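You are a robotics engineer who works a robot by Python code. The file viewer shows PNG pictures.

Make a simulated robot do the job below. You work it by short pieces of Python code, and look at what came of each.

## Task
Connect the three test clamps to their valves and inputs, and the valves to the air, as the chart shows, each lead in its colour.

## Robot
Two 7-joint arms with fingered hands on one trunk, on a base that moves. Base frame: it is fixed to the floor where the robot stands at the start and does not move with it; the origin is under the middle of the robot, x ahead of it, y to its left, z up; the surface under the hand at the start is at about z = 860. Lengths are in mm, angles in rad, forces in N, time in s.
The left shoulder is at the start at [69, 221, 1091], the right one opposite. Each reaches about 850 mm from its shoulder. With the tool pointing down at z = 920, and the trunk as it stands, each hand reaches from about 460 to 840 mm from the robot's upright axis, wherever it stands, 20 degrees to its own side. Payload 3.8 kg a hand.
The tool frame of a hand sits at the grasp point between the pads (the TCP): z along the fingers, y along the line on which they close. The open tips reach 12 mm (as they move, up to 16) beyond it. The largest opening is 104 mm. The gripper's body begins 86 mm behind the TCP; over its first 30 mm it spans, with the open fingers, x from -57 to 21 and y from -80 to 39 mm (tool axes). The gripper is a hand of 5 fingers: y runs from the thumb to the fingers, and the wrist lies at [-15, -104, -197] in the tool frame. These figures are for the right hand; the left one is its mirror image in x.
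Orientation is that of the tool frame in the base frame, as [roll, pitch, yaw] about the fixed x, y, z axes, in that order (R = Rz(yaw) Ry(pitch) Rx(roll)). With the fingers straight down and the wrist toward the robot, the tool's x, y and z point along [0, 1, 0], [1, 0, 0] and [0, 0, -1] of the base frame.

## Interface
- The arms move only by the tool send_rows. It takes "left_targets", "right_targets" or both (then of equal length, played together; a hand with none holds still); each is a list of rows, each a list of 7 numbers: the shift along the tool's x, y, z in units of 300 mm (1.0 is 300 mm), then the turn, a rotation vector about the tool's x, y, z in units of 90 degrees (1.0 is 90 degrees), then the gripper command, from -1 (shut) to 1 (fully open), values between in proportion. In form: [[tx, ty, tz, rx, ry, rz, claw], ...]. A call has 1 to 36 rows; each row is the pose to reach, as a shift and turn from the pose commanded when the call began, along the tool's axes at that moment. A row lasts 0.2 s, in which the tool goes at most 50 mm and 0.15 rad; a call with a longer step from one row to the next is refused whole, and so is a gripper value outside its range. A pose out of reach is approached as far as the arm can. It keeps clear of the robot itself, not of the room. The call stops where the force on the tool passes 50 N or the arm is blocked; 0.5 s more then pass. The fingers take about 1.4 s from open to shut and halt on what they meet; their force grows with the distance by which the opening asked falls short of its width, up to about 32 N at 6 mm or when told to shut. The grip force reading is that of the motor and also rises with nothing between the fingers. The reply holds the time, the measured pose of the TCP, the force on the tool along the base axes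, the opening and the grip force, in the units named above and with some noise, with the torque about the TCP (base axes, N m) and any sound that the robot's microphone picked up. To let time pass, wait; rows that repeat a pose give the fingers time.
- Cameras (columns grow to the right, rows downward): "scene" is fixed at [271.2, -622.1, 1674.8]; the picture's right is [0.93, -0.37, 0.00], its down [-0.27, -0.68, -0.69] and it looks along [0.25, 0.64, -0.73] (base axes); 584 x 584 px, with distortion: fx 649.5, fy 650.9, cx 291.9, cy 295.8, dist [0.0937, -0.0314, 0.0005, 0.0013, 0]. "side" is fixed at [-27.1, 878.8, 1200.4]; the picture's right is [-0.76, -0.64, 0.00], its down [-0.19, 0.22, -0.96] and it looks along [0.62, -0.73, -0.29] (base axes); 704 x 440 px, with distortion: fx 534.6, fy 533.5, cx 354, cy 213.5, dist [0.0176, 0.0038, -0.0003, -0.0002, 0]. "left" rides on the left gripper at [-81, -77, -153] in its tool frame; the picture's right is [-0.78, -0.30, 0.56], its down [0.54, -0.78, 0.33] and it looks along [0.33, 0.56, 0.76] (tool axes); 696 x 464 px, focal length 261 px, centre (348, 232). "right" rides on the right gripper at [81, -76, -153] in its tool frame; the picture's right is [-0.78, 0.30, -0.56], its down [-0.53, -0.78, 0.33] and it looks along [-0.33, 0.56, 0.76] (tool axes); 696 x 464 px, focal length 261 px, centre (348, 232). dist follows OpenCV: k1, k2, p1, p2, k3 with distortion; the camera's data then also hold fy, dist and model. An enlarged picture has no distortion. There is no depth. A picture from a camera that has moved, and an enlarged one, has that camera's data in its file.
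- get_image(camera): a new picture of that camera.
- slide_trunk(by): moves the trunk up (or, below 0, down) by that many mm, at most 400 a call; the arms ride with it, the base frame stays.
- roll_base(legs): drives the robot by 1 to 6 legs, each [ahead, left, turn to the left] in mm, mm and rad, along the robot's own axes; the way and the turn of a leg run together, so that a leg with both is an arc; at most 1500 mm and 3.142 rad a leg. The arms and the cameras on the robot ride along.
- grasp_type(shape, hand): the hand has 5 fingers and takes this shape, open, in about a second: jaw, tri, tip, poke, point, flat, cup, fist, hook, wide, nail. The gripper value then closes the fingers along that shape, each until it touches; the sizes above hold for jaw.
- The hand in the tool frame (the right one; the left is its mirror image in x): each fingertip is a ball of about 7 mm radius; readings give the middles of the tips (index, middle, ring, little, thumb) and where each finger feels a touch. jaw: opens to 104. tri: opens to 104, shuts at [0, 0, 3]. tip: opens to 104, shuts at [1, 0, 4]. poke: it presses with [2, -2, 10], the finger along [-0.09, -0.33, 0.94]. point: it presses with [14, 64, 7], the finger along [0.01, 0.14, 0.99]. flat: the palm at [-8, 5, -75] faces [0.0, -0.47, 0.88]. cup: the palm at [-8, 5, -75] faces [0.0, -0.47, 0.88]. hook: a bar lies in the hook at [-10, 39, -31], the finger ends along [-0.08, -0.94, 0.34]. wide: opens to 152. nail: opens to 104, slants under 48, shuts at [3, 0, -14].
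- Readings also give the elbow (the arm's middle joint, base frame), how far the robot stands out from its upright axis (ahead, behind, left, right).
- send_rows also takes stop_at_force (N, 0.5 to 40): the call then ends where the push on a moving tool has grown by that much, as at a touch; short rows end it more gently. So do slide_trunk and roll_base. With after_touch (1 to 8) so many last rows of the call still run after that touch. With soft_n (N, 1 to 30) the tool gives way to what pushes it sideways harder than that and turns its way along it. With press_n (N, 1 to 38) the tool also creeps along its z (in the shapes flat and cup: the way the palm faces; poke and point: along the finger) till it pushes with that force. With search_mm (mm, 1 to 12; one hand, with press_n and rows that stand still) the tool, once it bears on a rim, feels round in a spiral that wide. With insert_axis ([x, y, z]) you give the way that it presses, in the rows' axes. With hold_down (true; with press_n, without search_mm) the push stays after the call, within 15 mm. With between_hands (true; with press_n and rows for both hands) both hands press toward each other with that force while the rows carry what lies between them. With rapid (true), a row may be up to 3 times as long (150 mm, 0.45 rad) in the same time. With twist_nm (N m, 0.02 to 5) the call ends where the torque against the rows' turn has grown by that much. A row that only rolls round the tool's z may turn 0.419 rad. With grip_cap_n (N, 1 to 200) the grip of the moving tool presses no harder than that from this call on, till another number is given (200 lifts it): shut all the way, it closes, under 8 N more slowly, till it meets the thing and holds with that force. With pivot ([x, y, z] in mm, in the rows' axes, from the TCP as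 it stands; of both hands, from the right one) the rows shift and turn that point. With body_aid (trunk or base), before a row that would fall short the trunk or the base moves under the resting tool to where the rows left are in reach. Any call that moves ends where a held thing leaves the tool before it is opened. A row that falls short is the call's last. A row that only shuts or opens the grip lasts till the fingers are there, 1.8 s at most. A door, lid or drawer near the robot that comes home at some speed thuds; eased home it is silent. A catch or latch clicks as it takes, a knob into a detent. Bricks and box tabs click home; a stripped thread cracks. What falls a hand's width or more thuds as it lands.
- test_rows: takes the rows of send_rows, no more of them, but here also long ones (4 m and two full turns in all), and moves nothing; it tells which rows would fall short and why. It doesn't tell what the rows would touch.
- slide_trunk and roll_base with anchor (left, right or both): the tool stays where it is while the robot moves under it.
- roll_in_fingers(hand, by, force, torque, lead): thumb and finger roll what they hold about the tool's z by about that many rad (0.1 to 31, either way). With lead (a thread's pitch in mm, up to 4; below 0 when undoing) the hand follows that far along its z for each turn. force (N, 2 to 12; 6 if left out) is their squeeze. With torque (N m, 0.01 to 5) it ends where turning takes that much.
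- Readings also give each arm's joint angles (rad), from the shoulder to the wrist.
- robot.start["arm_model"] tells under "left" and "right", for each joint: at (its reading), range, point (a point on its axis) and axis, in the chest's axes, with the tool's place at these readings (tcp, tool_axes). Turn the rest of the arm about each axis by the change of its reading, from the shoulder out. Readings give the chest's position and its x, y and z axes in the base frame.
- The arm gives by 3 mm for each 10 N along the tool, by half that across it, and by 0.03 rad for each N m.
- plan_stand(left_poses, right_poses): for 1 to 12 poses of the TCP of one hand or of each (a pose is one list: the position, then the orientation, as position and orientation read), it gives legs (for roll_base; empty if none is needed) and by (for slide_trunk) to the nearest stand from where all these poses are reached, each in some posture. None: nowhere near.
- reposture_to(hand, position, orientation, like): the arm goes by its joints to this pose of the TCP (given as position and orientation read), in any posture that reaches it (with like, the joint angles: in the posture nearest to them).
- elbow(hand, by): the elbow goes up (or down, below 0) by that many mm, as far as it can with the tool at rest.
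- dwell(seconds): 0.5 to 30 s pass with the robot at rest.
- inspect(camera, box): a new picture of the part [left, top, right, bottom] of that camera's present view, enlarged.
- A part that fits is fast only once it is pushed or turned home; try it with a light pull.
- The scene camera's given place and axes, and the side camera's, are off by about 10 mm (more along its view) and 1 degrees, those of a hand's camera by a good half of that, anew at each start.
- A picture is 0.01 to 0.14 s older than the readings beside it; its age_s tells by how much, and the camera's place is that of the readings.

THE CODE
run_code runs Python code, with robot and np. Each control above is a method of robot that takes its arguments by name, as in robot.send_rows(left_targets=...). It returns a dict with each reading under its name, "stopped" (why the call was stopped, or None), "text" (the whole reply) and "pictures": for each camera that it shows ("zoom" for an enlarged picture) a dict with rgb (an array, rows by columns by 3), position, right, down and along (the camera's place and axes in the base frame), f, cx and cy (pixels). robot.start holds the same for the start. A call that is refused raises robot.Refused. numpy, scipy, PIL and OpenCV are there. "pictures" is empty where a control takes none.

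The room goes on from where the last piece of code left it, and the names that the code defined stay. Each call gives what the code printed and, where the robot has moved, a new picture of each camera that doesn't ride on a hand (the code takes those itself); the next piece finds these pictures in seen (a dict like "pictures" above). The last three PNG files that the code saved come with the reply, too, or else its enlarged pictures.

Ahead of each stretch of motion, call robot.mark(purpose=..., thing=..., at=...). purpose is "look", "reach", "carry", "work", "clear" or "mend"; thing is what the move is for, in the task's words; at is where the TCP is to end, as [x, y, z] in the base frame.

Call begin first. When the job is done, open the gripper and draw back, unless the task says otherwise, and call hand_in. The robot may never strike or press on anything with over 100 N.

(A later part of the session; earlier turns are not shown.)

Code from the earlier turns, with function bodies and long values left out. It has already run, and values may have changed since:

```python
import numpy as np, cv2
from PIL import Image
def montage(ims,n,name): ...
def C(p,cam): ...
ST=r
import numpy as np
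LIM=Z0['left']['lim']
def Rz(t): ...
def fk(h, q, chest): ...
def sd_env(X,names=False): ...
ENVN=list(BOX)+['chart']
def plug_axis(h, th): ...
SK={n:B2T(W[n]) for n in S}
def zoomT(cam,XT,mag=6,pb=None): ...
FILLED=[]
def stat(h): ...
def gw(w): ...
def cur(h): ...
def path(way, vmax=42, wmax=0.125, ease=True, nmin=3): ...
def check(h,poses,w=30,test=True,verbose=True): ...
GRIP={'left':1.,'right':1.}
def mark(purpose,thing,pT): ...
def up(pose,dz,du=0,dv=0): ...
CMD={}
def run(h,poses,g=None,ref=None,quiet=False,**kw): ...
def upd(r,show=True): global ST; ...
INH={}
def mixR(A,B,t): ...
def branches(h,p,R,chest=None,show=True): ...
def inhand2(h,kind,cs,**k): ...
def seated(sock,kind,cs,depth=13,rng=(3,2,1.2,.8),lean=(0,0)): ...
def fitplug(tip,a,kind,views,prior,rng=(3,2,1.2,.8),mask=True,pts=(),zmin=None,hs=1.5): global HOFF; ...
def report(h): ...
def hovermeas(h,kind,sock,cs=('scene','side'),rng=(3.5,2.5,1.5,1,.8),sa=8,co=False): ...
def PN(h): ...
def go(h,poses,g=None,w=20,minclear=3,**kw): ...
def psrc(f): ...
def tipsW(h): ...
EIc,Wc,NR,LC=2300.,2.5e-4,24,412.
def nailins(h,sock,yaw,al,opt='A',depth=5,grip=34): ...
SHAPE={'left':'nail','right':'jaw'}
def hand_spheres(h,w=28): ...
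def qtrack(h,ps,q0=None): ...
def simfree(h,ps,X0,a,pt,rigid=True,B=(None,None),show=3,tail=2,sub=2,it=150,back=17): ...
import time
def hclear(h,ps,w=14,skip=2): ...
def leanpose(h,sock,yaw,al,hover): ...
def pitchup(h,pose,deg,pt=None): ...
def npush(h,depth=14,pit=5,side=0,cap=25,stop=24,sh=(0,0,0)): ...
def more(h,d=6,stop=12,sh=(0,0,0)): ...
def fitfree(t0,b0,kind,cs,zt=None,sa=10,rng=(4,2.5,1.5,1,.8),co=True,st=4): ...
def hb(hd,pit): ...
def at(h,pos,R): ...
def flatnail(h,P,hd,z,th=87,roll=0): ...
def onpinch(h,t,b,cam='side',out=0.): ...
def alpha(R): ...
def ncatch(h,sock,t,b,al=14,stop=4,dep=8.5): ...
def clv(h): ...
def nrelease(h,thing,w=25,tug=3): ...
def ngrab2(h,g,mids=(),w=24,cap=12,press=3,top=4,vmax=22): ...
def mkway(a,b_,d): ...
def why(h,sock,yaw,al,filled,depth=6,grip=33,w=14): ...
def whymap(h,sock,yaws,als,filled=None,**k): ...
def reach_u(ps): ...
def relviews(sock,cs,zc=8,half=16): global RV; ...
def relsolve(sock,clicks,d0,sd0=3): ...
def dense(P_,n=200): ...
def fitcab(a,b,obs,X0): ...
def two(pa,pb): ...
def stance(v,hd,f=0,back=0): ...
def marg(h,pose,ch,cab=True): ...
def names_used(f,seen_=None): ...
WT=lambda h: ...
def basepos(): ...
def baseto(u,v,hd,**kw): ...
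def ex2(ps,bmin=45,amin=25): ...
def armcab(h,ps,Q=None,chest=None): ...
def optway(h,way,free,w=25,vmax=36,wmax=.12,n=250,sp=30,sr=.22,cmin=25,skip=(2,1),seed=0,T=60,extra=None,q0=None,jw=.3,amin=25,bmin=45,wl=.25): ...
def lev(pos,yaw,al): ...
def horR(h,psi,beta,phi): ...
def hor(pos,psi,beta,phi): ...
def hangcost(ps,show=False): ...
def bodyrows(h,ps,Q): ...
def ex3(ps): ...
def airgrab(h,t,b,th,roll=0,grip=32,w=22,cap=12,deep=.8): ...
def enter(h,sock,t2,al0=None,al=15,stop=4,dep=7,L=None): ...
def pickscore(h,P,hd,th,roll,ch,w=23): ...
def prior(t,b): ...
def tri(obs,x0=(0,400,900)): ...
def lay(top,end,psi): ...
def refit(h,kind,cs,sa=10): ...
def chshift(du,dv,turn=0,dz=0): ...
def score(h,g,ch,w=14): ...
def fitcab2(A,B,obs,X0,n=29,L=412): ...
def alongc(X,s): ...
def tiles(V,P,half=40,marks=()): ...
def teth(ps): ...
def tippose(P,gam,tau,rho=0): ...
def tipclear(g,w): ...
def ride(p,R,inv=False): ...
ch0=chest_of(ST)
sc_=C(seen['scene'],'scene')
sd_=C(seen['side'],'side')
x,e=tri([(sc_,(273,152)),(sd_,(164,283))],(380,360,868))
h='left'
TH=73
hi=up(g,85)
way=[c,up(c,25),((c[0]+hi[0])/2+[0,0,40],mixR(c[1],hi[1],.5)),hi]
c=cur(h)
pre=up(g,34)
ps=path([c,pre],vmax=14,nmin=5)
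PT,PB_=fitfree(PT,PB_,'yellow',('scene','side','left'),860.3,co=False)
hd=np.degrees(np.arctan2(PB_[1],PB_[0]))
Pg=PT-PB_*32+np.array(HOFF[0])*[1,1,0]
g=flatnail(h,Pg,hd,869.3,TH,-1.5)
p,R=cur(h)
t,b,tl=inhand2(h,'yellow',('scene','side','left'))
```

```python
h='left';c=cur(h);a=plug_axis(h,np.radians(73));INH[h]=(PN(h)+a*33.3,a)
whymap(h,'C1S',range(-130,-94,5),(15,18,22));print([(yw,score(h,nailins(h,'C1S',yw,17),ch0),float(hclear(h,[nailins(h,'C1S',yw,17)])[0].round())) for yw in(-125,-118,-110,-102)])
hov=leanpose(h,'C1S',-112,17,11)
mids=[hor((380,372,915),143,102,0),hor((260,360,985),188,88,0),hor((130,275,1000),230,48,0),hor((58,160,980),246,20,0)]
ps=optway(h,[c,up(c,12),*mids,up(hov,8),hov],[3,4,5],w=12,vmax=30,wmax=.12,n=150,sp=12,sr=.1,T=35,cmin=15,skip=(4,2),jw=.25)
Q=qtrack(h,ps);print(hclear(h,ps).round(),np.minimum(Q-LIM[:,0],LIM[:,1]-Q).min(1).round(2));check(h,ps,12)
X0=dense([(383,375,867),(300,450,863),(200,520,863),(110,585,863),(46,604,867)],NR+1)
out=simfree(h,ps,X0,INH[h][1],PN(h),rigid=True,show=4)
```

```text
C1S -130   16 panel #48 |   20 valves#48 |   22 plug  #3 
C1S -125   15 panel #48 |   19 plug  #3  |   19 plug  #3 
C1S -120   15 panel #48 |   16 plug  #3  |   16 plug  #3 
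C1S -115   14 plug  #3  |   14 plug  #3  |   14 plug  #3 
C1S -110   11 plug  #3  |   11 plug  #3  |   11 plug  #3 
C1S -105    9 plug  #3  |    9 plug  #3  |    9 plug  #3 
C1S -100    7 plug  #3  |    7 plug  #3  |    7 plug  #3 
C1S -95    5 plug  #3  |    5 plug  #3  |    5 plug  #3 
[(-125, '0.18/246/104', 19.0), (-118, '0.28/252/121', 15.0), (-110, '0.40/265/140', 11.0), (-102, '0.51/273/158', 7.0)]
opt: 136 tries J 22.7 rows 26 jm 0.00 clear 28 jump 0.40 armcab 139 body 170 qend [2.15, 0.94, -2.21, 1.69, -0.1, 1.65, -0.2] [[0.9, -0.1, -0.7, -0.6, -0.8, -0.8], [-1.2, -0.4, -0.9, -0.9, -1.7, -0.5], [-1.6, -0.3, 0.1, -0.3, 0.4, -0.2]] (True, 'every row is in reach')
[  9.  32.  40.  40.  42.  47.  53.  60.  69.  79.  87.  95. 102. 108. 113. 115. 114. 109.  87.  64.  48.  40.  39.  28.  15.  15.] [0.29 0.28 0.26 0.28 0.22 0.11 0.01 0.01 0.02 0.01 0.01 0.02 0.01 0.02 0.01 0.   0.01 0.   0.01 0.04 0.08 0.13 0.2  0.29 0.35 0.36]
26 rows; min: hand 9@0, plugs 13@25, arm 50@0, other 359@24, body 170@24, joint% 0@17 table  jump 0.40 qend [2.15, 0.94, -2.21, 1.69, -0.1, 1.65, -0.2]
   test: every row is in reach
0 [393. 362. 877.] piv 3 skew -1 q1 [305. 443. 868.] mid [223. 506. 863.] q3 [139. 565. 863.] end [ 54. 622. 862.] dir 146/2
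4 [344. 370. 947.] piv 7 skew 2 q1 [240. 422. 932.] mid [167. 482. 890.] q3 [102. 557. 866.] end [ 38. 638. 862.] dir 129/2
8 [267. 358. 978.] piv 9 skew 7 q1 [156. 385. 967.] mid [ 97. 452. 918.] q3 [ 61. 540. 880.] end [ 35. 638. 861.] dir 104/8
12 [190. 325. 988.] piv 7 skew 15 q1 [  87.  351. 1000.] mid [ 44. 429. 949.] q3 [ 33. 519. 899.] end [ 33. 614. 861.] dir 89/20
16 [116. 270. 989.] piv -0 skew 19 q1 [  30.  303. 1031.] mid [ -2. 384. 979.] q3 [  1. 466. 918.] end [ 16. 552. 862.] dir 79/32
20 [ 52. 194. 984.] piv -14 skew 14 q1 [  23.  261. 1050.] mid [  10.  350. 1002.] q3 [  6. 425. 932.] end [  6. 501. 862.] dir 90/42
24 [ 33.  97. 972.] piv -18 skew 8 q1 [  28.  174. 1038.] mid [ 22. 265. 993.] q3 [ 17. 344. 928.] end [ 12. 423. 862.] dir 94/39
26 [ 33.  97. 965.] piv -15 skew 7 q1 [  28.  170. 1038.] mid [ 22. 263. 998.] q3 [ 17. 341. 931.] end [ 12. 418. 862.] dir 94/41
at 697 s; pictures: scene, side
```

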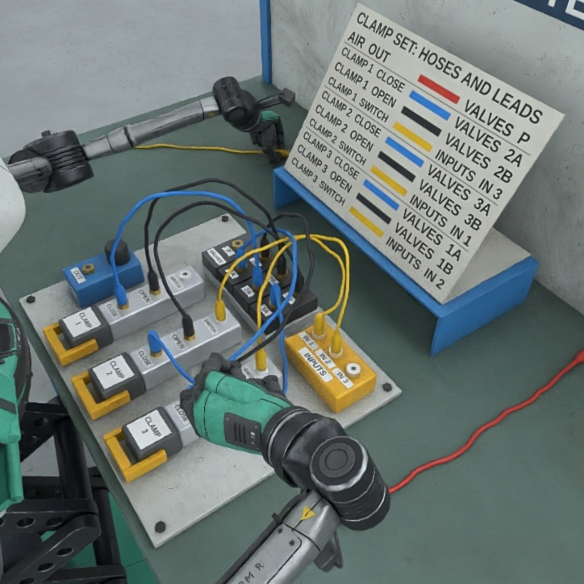

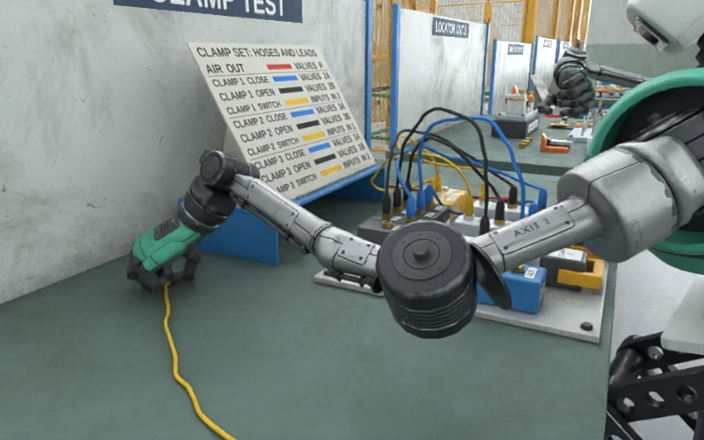

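```python
q0=np.array(ST['left_joint angles']);q1=np.array([2.15,.94,-2.21,1.69,-.1,1.65,-.2])
def psb(R):
    a=R@plug_axis(h,np.radians(73));return 'z %s plug %s'%(R[:,2].round(2),a.round(2))
for f in(0,.25,.5,.75,1):
    F=fk(h,q0+(q1-q0)*f,ch0);print(f,(F['p']+F['R']@PN(h)).round(),psb(F['R']),F['E'].round())
Rj=lambda f:fk(h,q0+(q1-q0)*f,ch0)['R']
mids=[at(h,(375,372,920),Rj(.08)),at(h,(290,340,975),Rj(.35)),at(h,(175,270,1000),Rj(.65)),at(h,(70,160,982),Rj(.93))]
ps=optway(h,[c,up(c,12),*mids,up(hov,8),hov],[3,4,5],w=12,vmax=30,wmax=.12,n=150,sp=12,sr=.1,T=35,cmin=15,skip=(4,2),jw=.25)
Q=qtrack(h,ps);print(hclear(h,ps).round(),np.minimum(Q-LIM[:,0],LIM[:,1]-Q).min(1).round(2));check(h,ps,12)
out=simfree(h,ps,X0,INH[h][1],PN(h),rigid=True,show=4)
```

```text
0 [395. 364. 872.] z [ 0.2  -0.22 -0.95] plug [ 0.71 -0.7   0.  ] [-39. 422. 982.]
0.25 [337. 195. 887.] z [-0.01 -0.64 -0.77] plug [ 0.77 -0.63  0.13] [ -19.  416. 1023.]
0.5 [224. 107. 892.] z [-0.25 -0.8  -0.54] plug [ 0.85 -0.49 -0.19] [ -11.  416. 1066.]
0.75 [110.  87. 913.] z [-0.34 -0.86 -0.38] plug [ 0.63 -0.27 -0.73] [ -14.  422. 1108.]
1 [ 32.  96. 968.] z [-0.36 -0.88 -0.3 ] plug [ 0.  0. -1.] [ -27.  434. 1146.]
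opt: 150 tries J 21.1 rows 26 jm 0.01 clear 26 jump 0.19 armcab 139 body 170 qend [1.83, 1.03, -1.79, 1.69, -0.26, 1.68, -0.03] [[-0.3, 0.4, -0.1, -0.1, 0.1, -0.4], [0.0, 0.4, -0.2, 0.0, 0.0, 0.3], [0.0, 0.0, -0.2, 0.5, -0.3, 0.0]] (True, 'every row is in reach')
[  9.  30.  48.  59.  68.  74.  79.  82.  86.  90.  93.  97.  99. 101. 102.  98.  94.  92.  87.  71.  60.  55.  44.  26.  15.  15.] [0.29 0.38 0.51 0.49 0.39 0.29 0.22 0.17 0.11 0.06 0.02 0.01 0.02 0.01 0.02 0.02 0.01 0.01 0.03 0.06 0.1  0.15 0.22 0.3  0.32 0.33]
26 rows; min: hand 9@0, plugs 13@25, arm 50@0, other 359@24, body 170@24, joint% 1@16 table  jump 0.19 qend [1.83, 1.03, -1.79, 1.69, -0.26, 1.68, -0.03]
   test: every row is in reach
0 [393. 362. 877.] piv 3 skew -1 q1 [305. 443. 868.] mid [223. 506. 863.] q3 [139. 565. 863.] end [ 54. 622. 862.] dir 146/2
4 [341. 366. 949.] piv 4 skew 3 q1 [259. 446. 916.] mid [193. 514. 877.] q3 [116. 581. 863.] end [ 32. 640. 862.] dir 147/2
8 [269. 336. 979.] piv 3 skew 7 q1 [180. 409. 952.] mid [124. 481. 904.] q3 [ 73. 564. 872.] end [ 23. 653. 861.] dir 120/4
12 [203. 296. 996.] piv -1 skew 13 q1 [116. 371. 992.] mid [ 77. 452. 943.] q3 [ 51. 540. 897.] end [ 28. 634. 861.] dir 103/18
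16 [141. 245. 994.] piv -6 skew 15 q1 [  65.  318. 1018.] mid [ 38. 404. 968.] q3 [ 30. 489. 911.] end [ 29. 579. 862.] dir 90/28
20 [ 83. 178. 982.] piv -12 skew 15 q1 [  35.  252. 1035.] mid [ 18. 340. 987.] q3 [ 17. 421. 924.] end [ 21. 503. 862.] dir 87/36
24 [ 33.  97. 972.] piv -18 skew 8 q1 [  29.  173. 1038.] mid [ 24. 265. 994.] q3 [ 20. 344. 928.] end [ 17. 423. 862.] dir 92/39
26 [ 33.  97. 965.] piv -15 skew 7 q1 [  29.  170. 1038.] mid [ 25. 263. 998.] q3 [ 21. 341. 931.] end [ 17. 418. 862.] dir 93/42
at 697 s; pictures: scene, side
```

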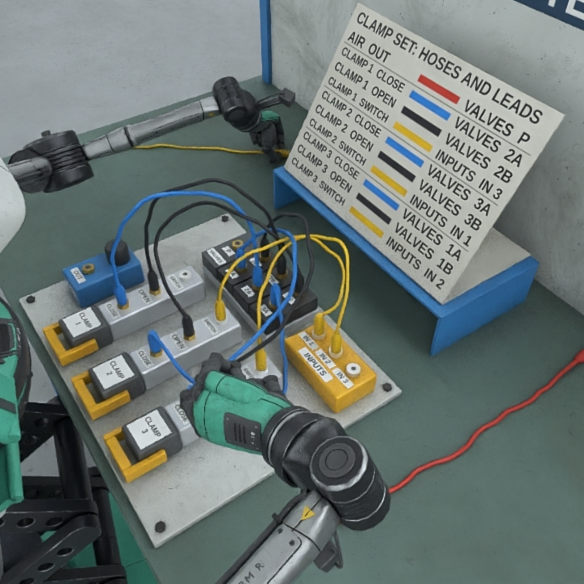

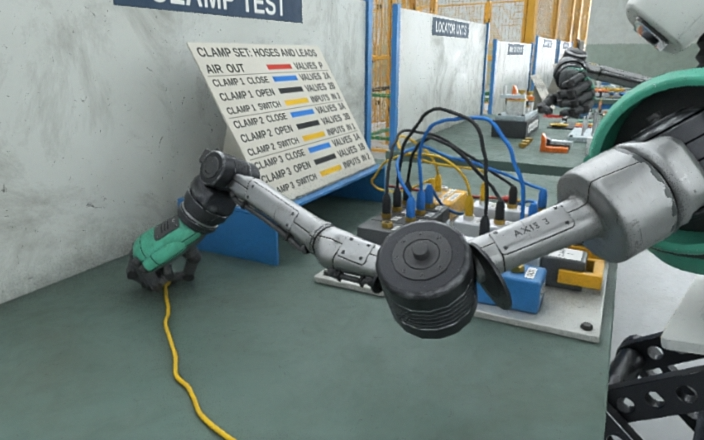

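```python
Zr=lambda d:Rz(np.radians(d))
mids=[at(h,(375,372,920),Zr(3)@Rj(.08)),at(h,(290,335,970),Zr(20)@Rj(.35)),at(h,(175,258,990),Zr(26)@Rj(.65)),at(h,(72,155,980),Zr(10)@Rj(.93))]
ps=optway(h,[c,up(c,12),*mids,up(hov,8),hov],[3,4,5],w=12,vmax=30,wmax=.12,n=100,sp=10,sr=.1,T=25,cmin=15,skip=(4,2),jw=.25)
Q=qtrack(h,ps);print(hclear(h,ps).round(),np.minimum(Q-LIM[:,0],LIM[:,1]-Q).min(1).round(2))
assert np.minimum(Q-LIM[:,0],LIM[:,1]-Q).min()>.15
mark('carry','yellow lead for clamp 1 SWITCH',hov[0])
r=go(h,ps,-1,w=12,ref=c,minclear=3,grip_cap_n=18);time.sleep(1.3)
t,b=hovermeas(h,'yellow','C1S',co=True,sa=12)
```

```text
opt: 95 tries J 9.4 rows 28 jm 0.19 clear 20 jump 0.13 armcab 139 body 170 qend [1.19, 0.95, -0.97, 1.69, -0.53, 1.8, 0.27] [[-0.8, 0.3, -0.5, 0.4, -0.5, -0.6], [-0.6, -0.0, 0.6, -1.0, -1.0, 1.0], [-1.1, -1.4, -0.0, -1.2, 0.2, 0.2]] (True, 'every row is in reach')
[ 9. 30. 48. 57. 64. 69. 72. 75. 78. 82. 85. 89. 92. 95. 95. 91. 89. 89. 90. 90. 78. 69. 59. 47. 41. 20. 15. 15.] [0.29 0.36 0.47 0.49 0.4  0.33 0.27 0.25 0.22 0.2  0.19 0.2  0.21 0.24 0.28 0.36 0.33 0.28 0.24 0.21 0.19 0.2  0.22 0.23 0.23 0.22 0.19 0.2 ]
28 rows; min: hand 9@0, plugs 13@27, arm 49@0, other 359@26, body 170@25, joint% 19@20 table  jump 0.13 qend [1.19, 0.95, -0.97, 1.69, -0.53, 1.8, 0.27]
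t 703.1 stopped: None
  > left_touch: [[-2.7, 6.9, -13.0], -, -, -, [-3.1, -9.1, -13.1]]
left pinch [ 26.4   80.18 960.3 ] w 8.7 gf 18.2 F [-0.51  0.02 -0.2 ] q [0.98, 0.83, -0.66, 1.68, -0.65, 1.89, 0.41] m 0.11 elbow [-51.17 420.4  954.5 ] armclear 19
   err [ 1.08 -0.46 -1.37] [0.03 0.38 0.2 ]
in hand: theta 69.5 skew -1.0 pinch from tip 34.7 lateral -1.2 outward 1.7
tip-socket [ 1.35 -4.31  8.03] lean [-0.71 -3.62] edges [26, 11, 33] sd [0.14 0.26 0.22 0.21 0.49] [array([ 0.86,  0.13, -0.09])]
at 704 s; pictures: scene, side, m.png
```

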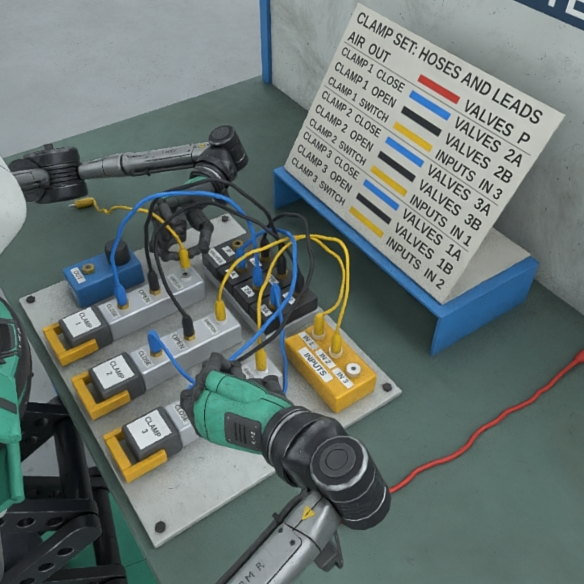

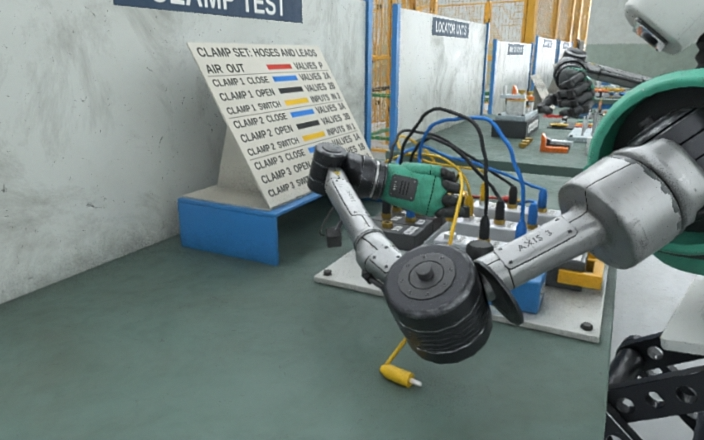

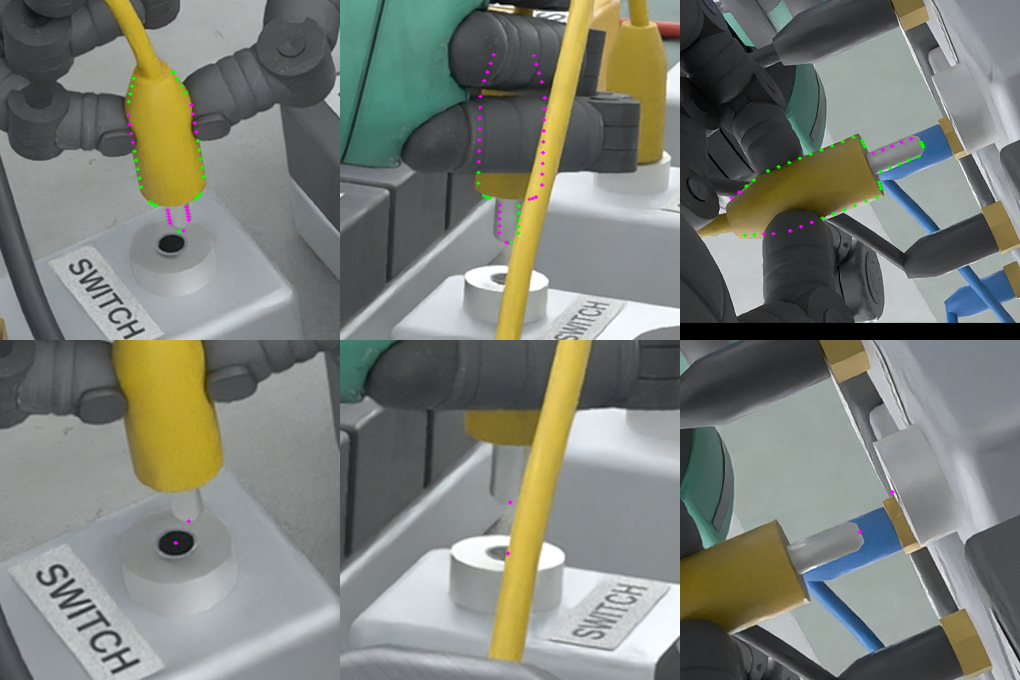

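```python
r=upd(robot.elbow(hand='left',by=140));CMD[h]=None;stat(h);time.sleep(.6)
t,b=hovermeas(h,'yellow','C1S',co=False,sa=8);relviews('C1S',('scene','side','left'),zc=6,half=14)
```

```text
t 706.0 stopped: None
  > left_touch: [[-3.2, 7.1, -13.4], -, -, -, [-3.2, -9.3, -13.4]]
left pinch [ 26.43  80.28 959.8 ] w 8.7 gf 18.0 F [ 0.33  0.95 -1.2 ] q [1.87, 1.02, -1.84, 1.69, -0.24, 1.68, -0.04] m 0.33 elbow [ -29.44  447.42 1095.2 ] armclear 58
in hand: theta 68.7 skew -0.6 pinch from tip 36.6 lateral -1.1 outward -0.5
tip-socket [ 1.54 -2.63  5.5 ] lean [-1.36 -4.25] edges [23, 6, 33] sd [0.21 0.53 0.48 0.23 0.57] [array([-0.1 ,  0.5 ,  1.92])]
at 706 s; pictures: scene, side, m.png, a.png
```

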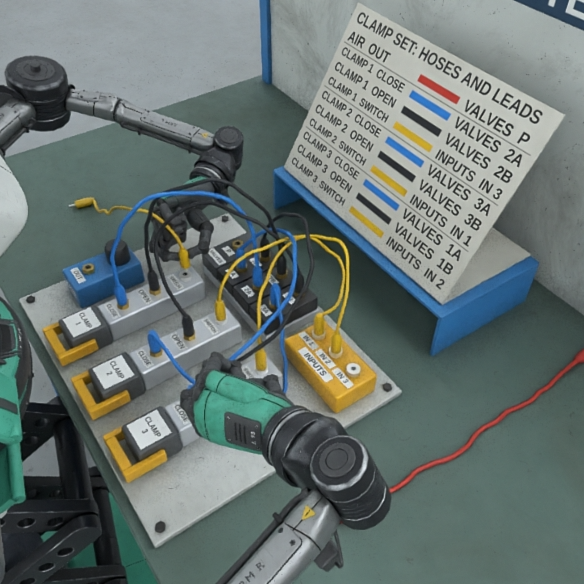

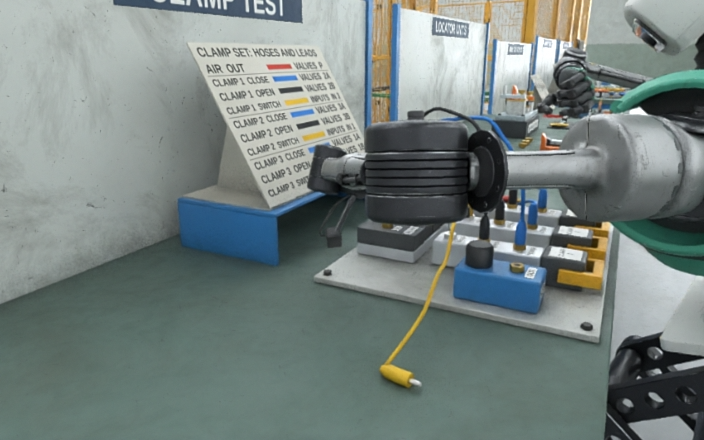

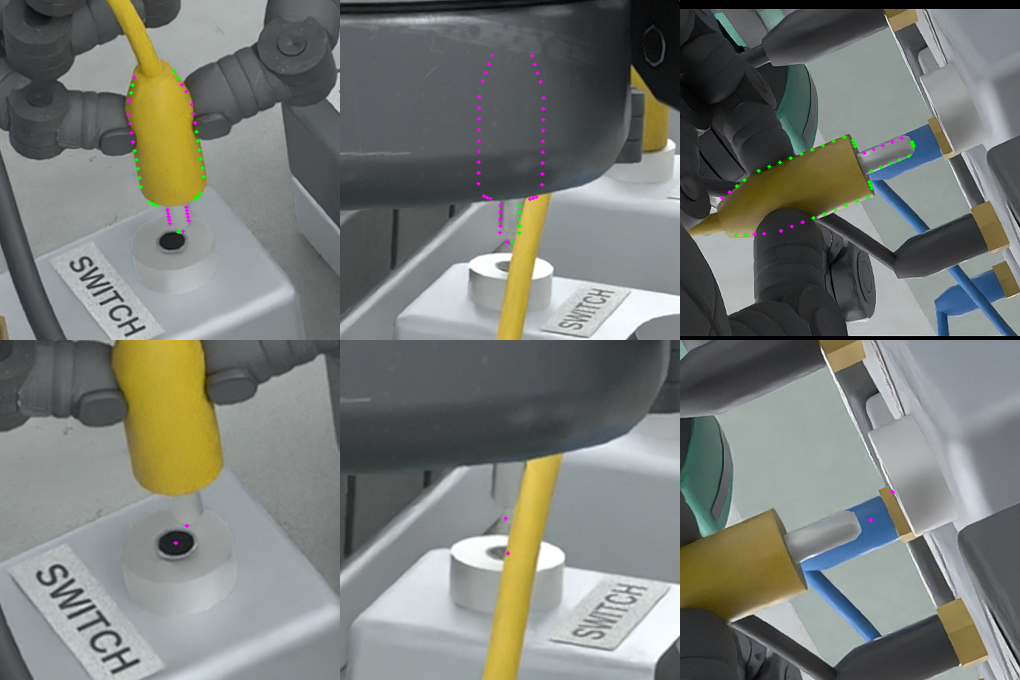

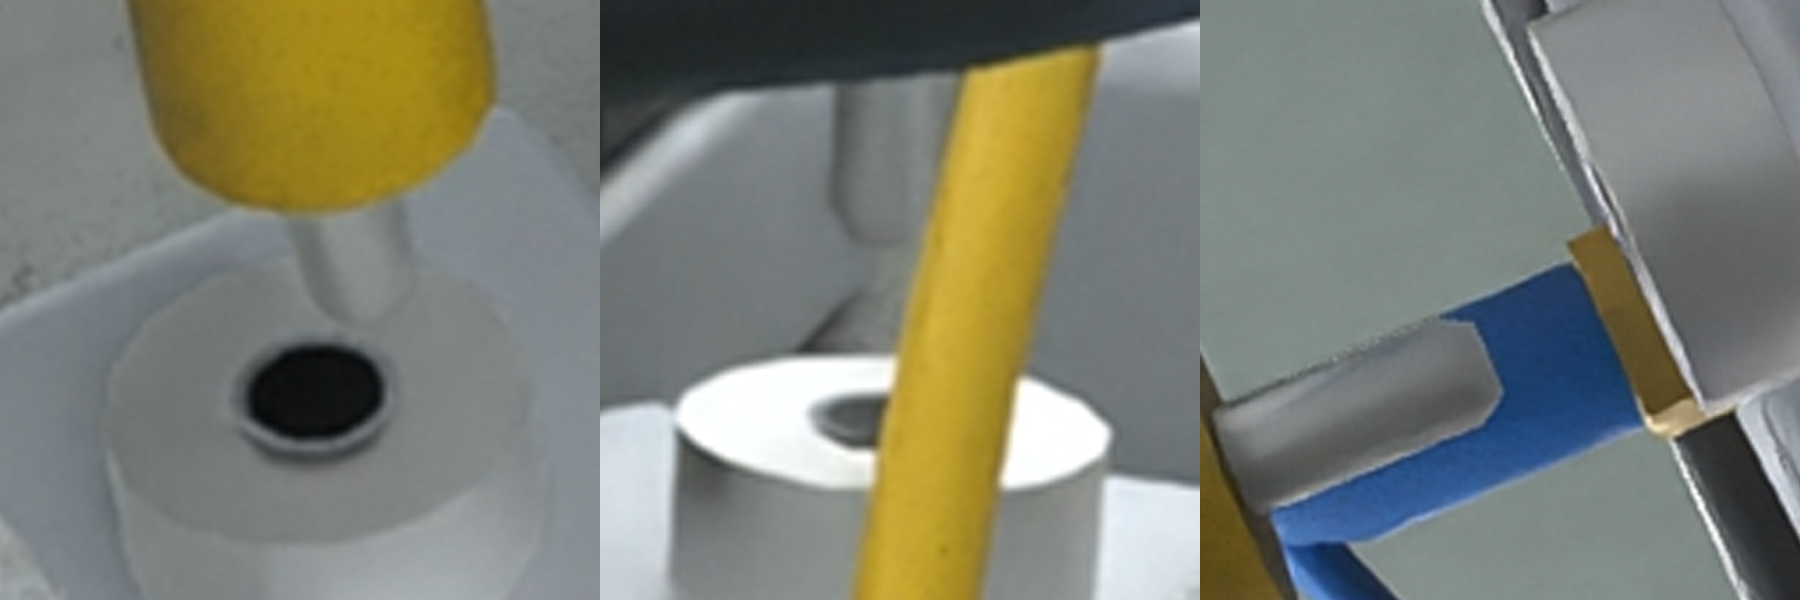

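```python
t2=relsolve('C1S',[((316,391),(366,296)),((891,421),(888,238)),((1616,217),(1488,360))],np.array([1.4,-4,7.5]))
mark('work','yellow lead into clamp 1 SWITCH',SK['C1S']+[0,0,22])
r=enter(h,'C1S',t2,al0=19.5,al=20,stop=4.5)
relviews('C1S',('scene','side','left'),zc=10,half=20)
```

```text
offset [ 1.73 -3.44  7.96] sd [0.16 0.22 0.15] res [-0.4  0.  -0.3 -1.   0.9 -0.4  0.1  0.2  0.2]
L 34.3 lean now [ 0.8 -5.7] at entry [ 1.8 -3.3]
clear [15. 14. 13. 13. 12. 12. 12. 12. 12. 12. 12.]
t 709.0 stopped: stopped in row 11 (left hand): the force on the tool changed by as much as was asked; the commanded pose now lies on the row's line, as far along as the tool got
  > left_touch: [[-2.6, 7.3, -13.2], -, -, -, [-3.0, -9.0, -12.6]]
left pinch [ 23.95  81.89 946.58] w 8.6 gf 18.4 F [0.5  1.63 1.  ] q [1.87, 1.02, -1.84, 1.7, -0.29, 1.66, -0.02] m 0.35 elbow [ -29.44  447.42 1095.2 ] armclear 60
   err [-1.31  1.42  2.59] [ 0.17 -0.46 -0.18]
pinch over socket [-1.29  1.39 29.93]
at 709 s; pictures: scene, side, a.png
```

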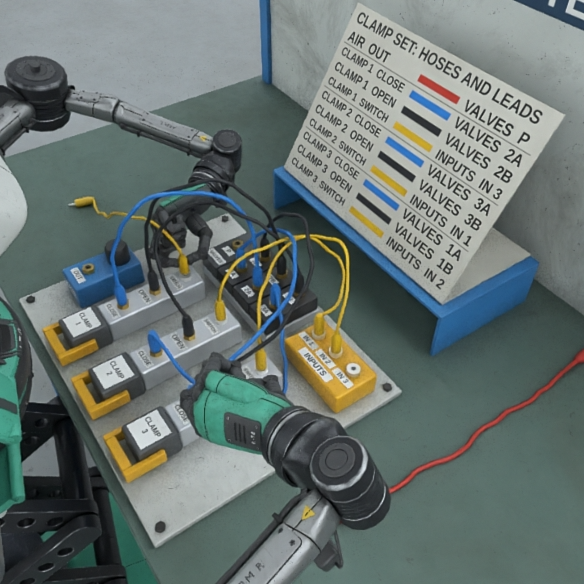

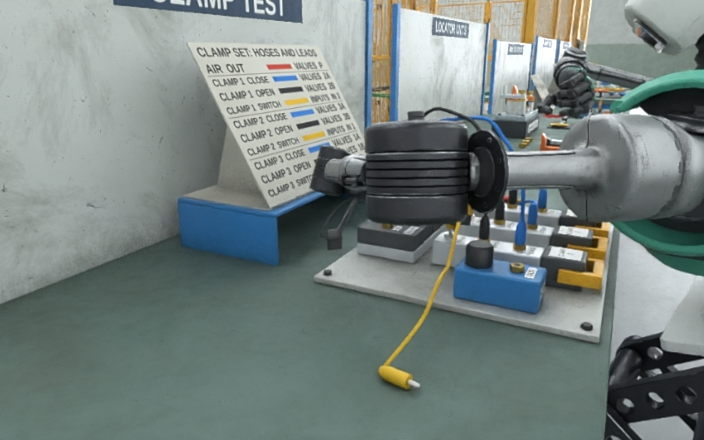

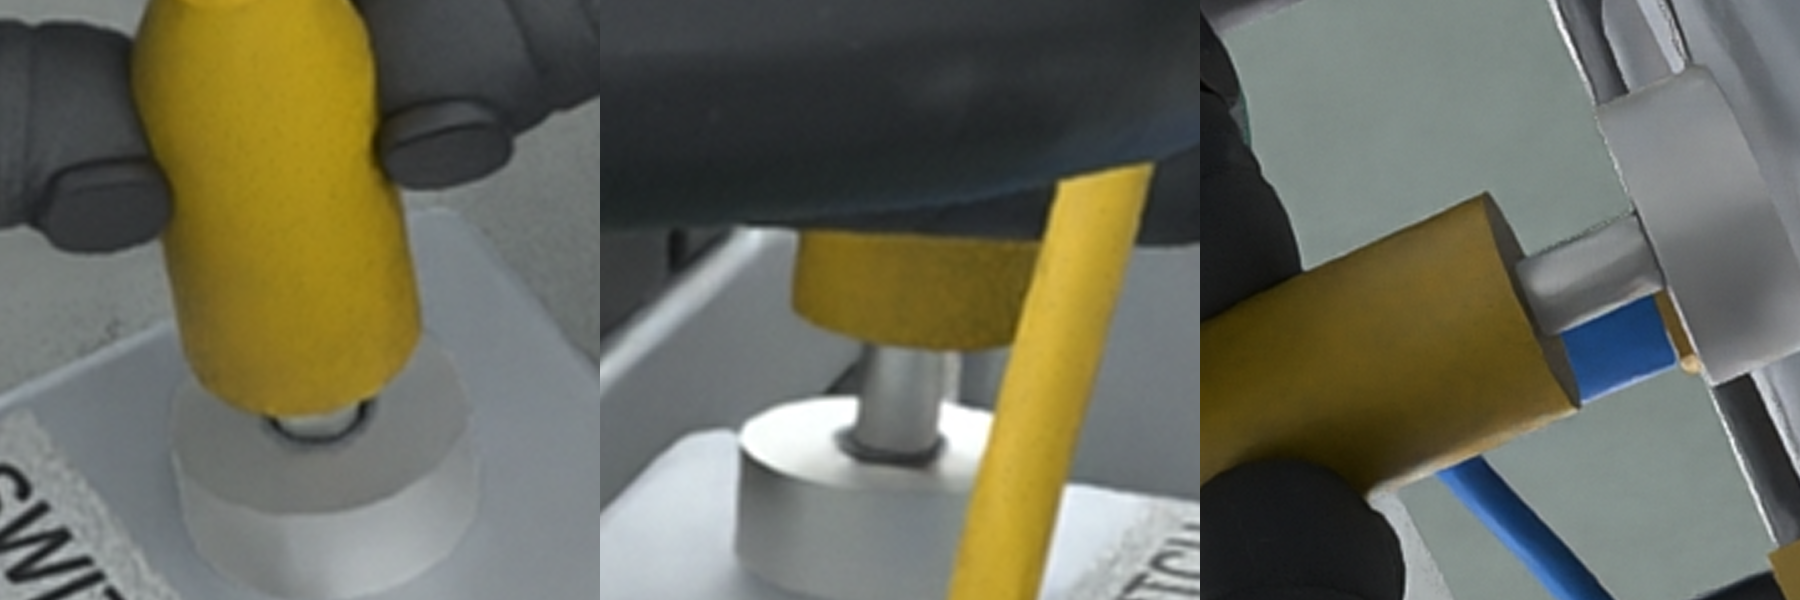

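```python
r=npush(h,17.5,3,side=2.5,stop=22,sh=(1.0,-1.0,0));I,T=tipsW(h);print((I+T)/2-SK['C1S'])
```

```text
clear [7.72]
t 711.4 stopped: stopped in row 9 (left hand): the force on the tool changed by as much as was asked; the commanded pose now lies on the row's line, as far along as the tool got
  > left_touch: [[-3.7, 7.6, -12.1], -, -, -, [-2.0, -8.3, -13.1]]
left pinch [ 26.77  80.34 939.31] w 8.0 gf 25.4 F [-2.13  3.92 -0.1 ] q [1.87, 1.01, -1.84, 1.7, -0.32, 1.65, 0.02] m 0.36 elbow [ -27.56  445.   1094.3 ] armclear 60
   err [-0.62  0.07 11.14] [-0.23  0.26  0.08]
[-2.2, 11.5, -13.3] [-1.9, -11.4, -15.8]
[ 0.77 -0.42 24.03]
at 711 s; pictures: scene, side
```

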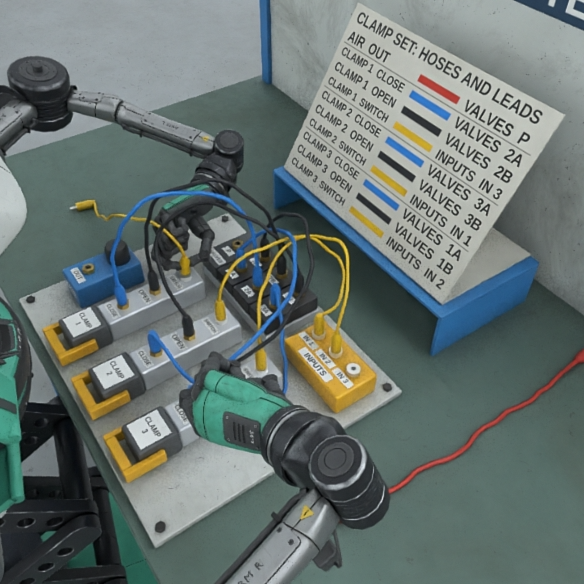

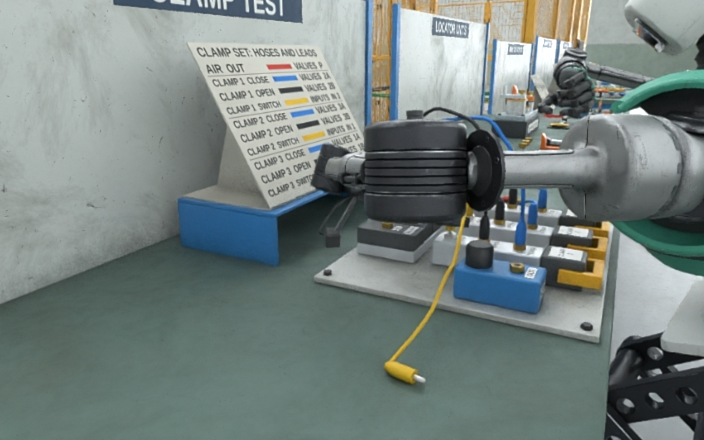

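```python
print([l for l in r['text'].split('\n') if 'torque' in l or 'heard' in l or 'sound' in l])
relviews('C1S',('scene','side','left'),zc=10,half=20)
p,R=cur(h);camp=p+R@[-85,-83,-162];print(camp);Image.fromarray(np.hstack([cv2.resize(zoomT('side',camp,5)['rgb'],(930,584)),zoomT('scene',(60,150,950),4)['rgb']])).save('b.png')
Hs=hand_spheres(h,10);X=Hs[:,:3]@R.T+p;D=sd_env(X,True)-Hs[:,3:];print([(int(i),ENVN[D[i].argmin()],round(D[i].min())) for i in np.argsort(D.min(1))[:6]])
```

```text
['left_ft_torque: [0.0, 0.02, 0.04]', 'right_ft_torque: [0.04, 0.02, -0.04]']
[172.88 222.01 925.74]
[(10, 'valves', 21), (3, 'cl0', 24), (9, 'cl0', 25), (2, 'cl0', 25), (0, 'cl0', 25), (1, 'cl0', 25)]
at 711 s; pictures: a.png, b.png
```

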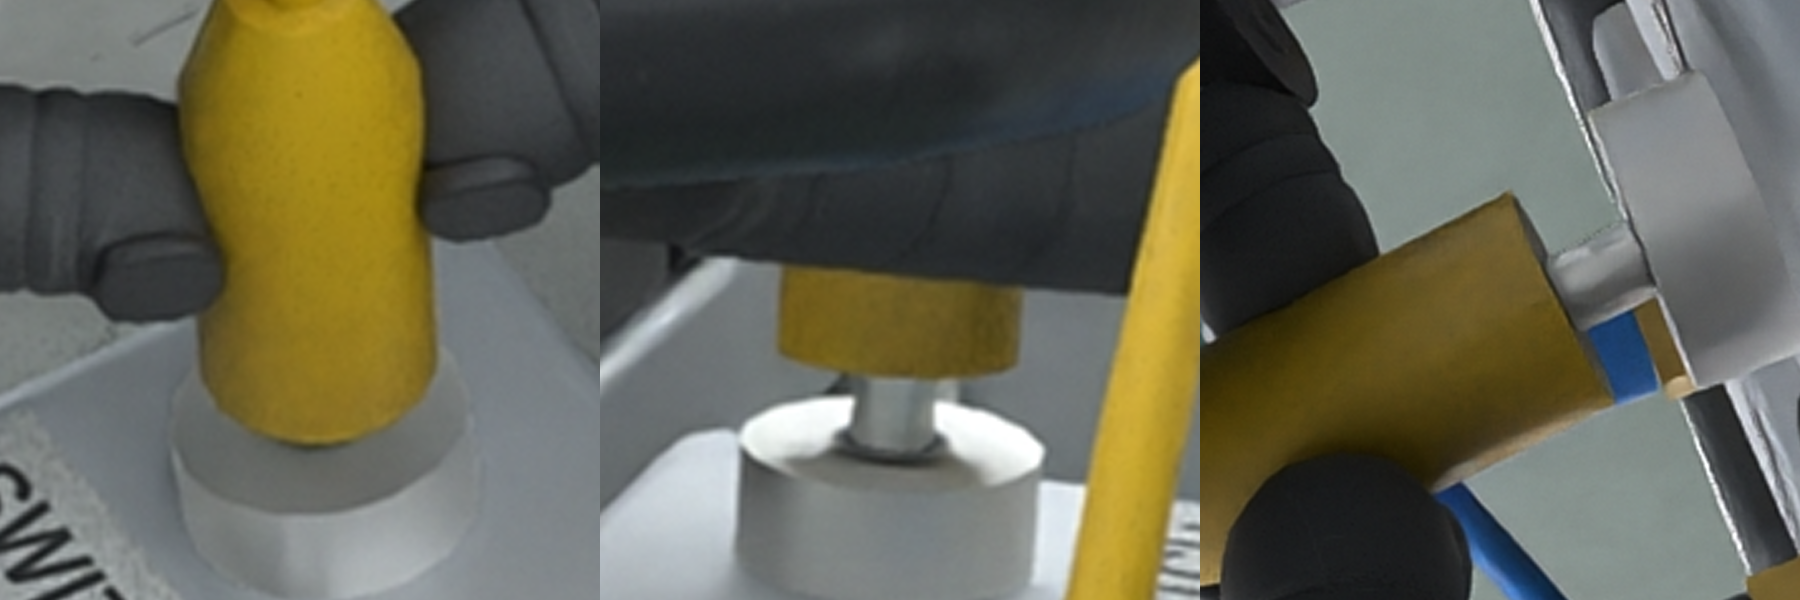

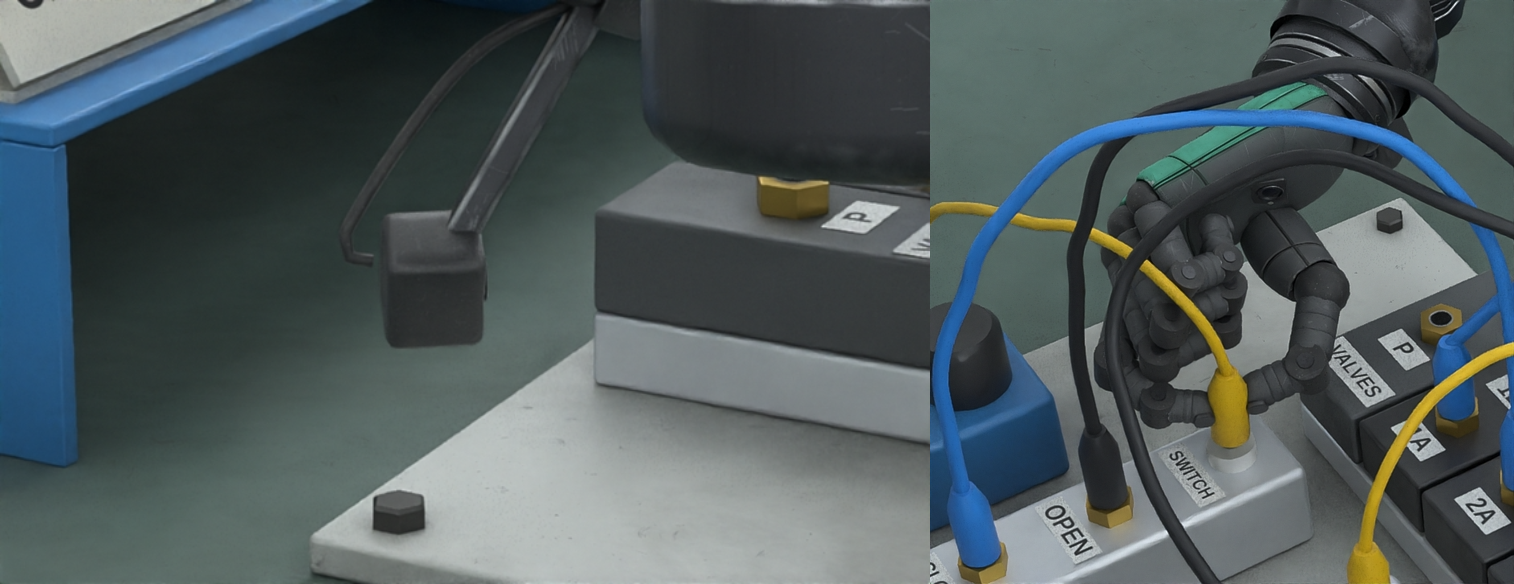

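```python
t,b,tl=seated('C1S','yellow',('scene','side','left'),depth=7);montage(tl,3,'m.png');I,T=tipsW(h);print(I-SK['C1S'],T-SK['C1S'],(t-b*31)-SK['C1S']);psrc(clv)
```

```text
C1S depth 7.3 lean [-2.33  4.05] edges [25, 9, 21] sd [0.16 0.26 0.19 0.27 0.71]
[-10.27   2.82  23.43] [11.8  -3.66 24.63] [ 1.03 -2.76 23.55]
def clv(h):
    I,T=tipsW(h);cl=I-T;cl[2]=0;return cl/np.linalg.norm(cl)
at 711 s; pictures: m.png
```

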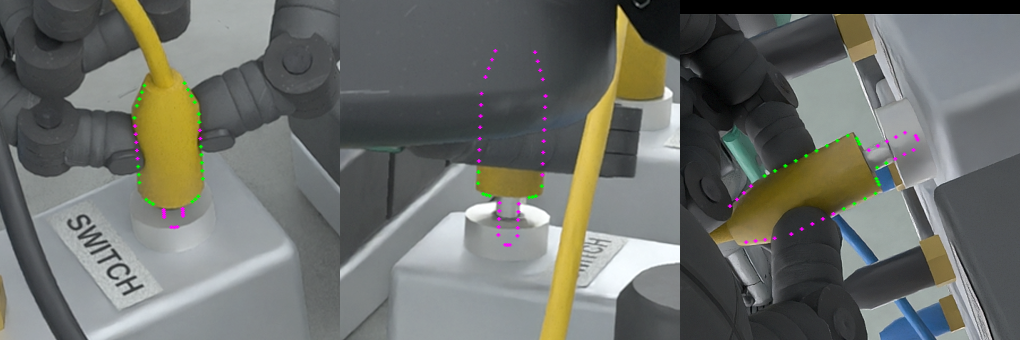

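```python
c=cur(h);s0=np.array([-1.3,2.0,0]);ps=[(c[0]+s0,c[1])]*2+[(c[0]+s0-[0,0,d]-clv(h)*.5*d/12,c[1]) for d in(2.5,5,7,9,11,12.5)]
r=run(h,ps,g=-1,ref=c,stop_at_force=24);LASTREF=ps[-1];I,T=tipsW(h);print((I+T)/2-SK['C1S'],ST['left_fingertips'][0],ST['left_fingertips'][4])
```

```text
t 713.4 stopped: None
  > left_touch: [[-4.3, 8.1, -11.9], -, -, -, [-1.0, -6.7, -13.0]]
  > heard: snap
left pinch [ 28.22  81.62 931.63] w 8.1 gf 25.0 F [-2.96  0.52 13.4 ] q [1.85, 1.01, -1.84, 1.69, -0.33, 1.65, -0.0] m 0.36 elbow [ -29.14  445.7  1091.8 ] armclear 58
   err [ 2.25 -0.56  4.8 ] [-0.24  0.02  0.04]
[ 2.16  0.78 16.82] [-3.0, 11.7, -12.8] [0.0, -11.6, -16.5]
at 714 s; pictures: scene, side
```

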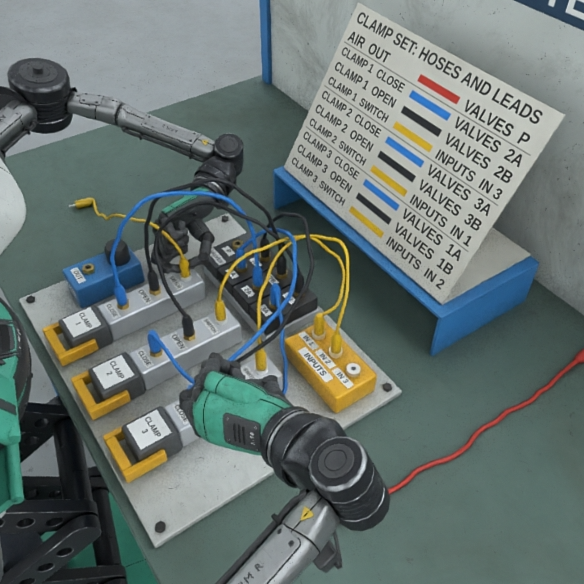

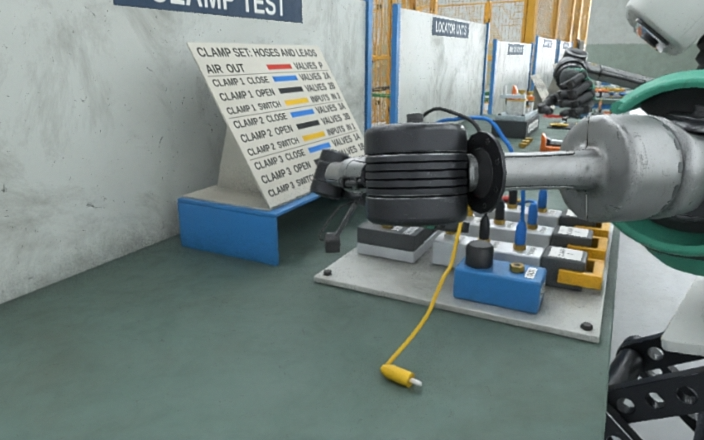

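```python
r=nrelease(h,'yellow lead in clamp 1 SWITCH',w=21,tug=2.5);FILLED.append('C1S')
c=cur(h);z=c[1][:,2]
b1=(c[0]-z*32+[0,0,5],c[1]);b2=hor((85,200,970),-102,28,0);b3=hor((85,290,1010),-84,45,0)
ps=path([c,b1,b2,b3],vmax=32);Q=qtrack(h,ps);print(hclear(h,ps,22).round(),np.minimum(Q-LIM[:,0],LIM[:,1]-Q).min(1).round(2))
mark('clear','yellow lead in clamp 1 SWITCH',b3[0])
r=go(h,ps,gw(24),w=22,minclear=-5,ref=c);time.sleep(.8)
t,b,tl=seated('C1S','yellow',('scene','side','left'));montage(tl,3,'m.png')
zl=C(robot.get_image(camera='left')['pictures']['left'],'left');zs=zoomT('side',(20,300,920),1.8);zc=zoomT('scene',(10,260,930),3.2)
Image.fromarray(np.hstack([zl['rgb'],np.pad(zs['rgb'],((0,464-zs['rgb'].shape[0]),(0,0),(0,0)))])).save('a.png');Image.fromarray(zc['rgb']).save('c.png')
```

```text
t 715.3 stopped: None
  > left_mean force: [0.02, 1.03, 0.1]
  > left_touch: [[-2.4, 11.9, -12.1], [10.4, 4.9, -23.6], -, -, -]
  > right_mean force: [-0.26, 0.12, 0.12]
left pinch [ 31.16  80.19 935.32] w 22.4 gf 0.0 F [-0.22 -0.05  0.4 ] q [1.85, 1.0, -1.83, 1.68, -0.33, 1.66, 0.0] m 0.35 elbow [ -27.66  440.39 1092.6 ] armclear 53
   err [ 0.69 -0.88 -3.6 ] [0.07 0.02 0.01]
[ -1.  16.  36.  47.  62.  67.  79.  94. 106. 111.] [0.33 0.28 0.24 0.21 0.18 0.19 0.17 0.15 0.14 0.14]
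10 rows; min: hand 19@0, plugs -1@0, arm 55@0, other 365@0, body 185@0, joint% 14@9 valves  jump 0.12 qend [2.41, 1.44, -2.07, 1.65, -0.51, 1.87, 0.47]
t 717.8 stopped: None
left pinch [  85.39  276.15 1000.01] w 23.8 gf 0.1 F [-0.73 -0.44  0.4 ] q [2.13, 1.46, -1.76, 1.65, -0.53, 1.9, 0.51] m 0.11 elbow [-133.64  523.2  1098.9 ] armclear 162
   err [-0.6   0.55  1.33] [ 0.14 -0.   -0.3 ]
C1S depth 14.1 lean [-2.2  -4.09] edges [32, 0, 30] sd [0.26 0.58 0.64 0.37 1.47]
at 718 s; pictures: scene, side, m.png, a.png, c.png
```

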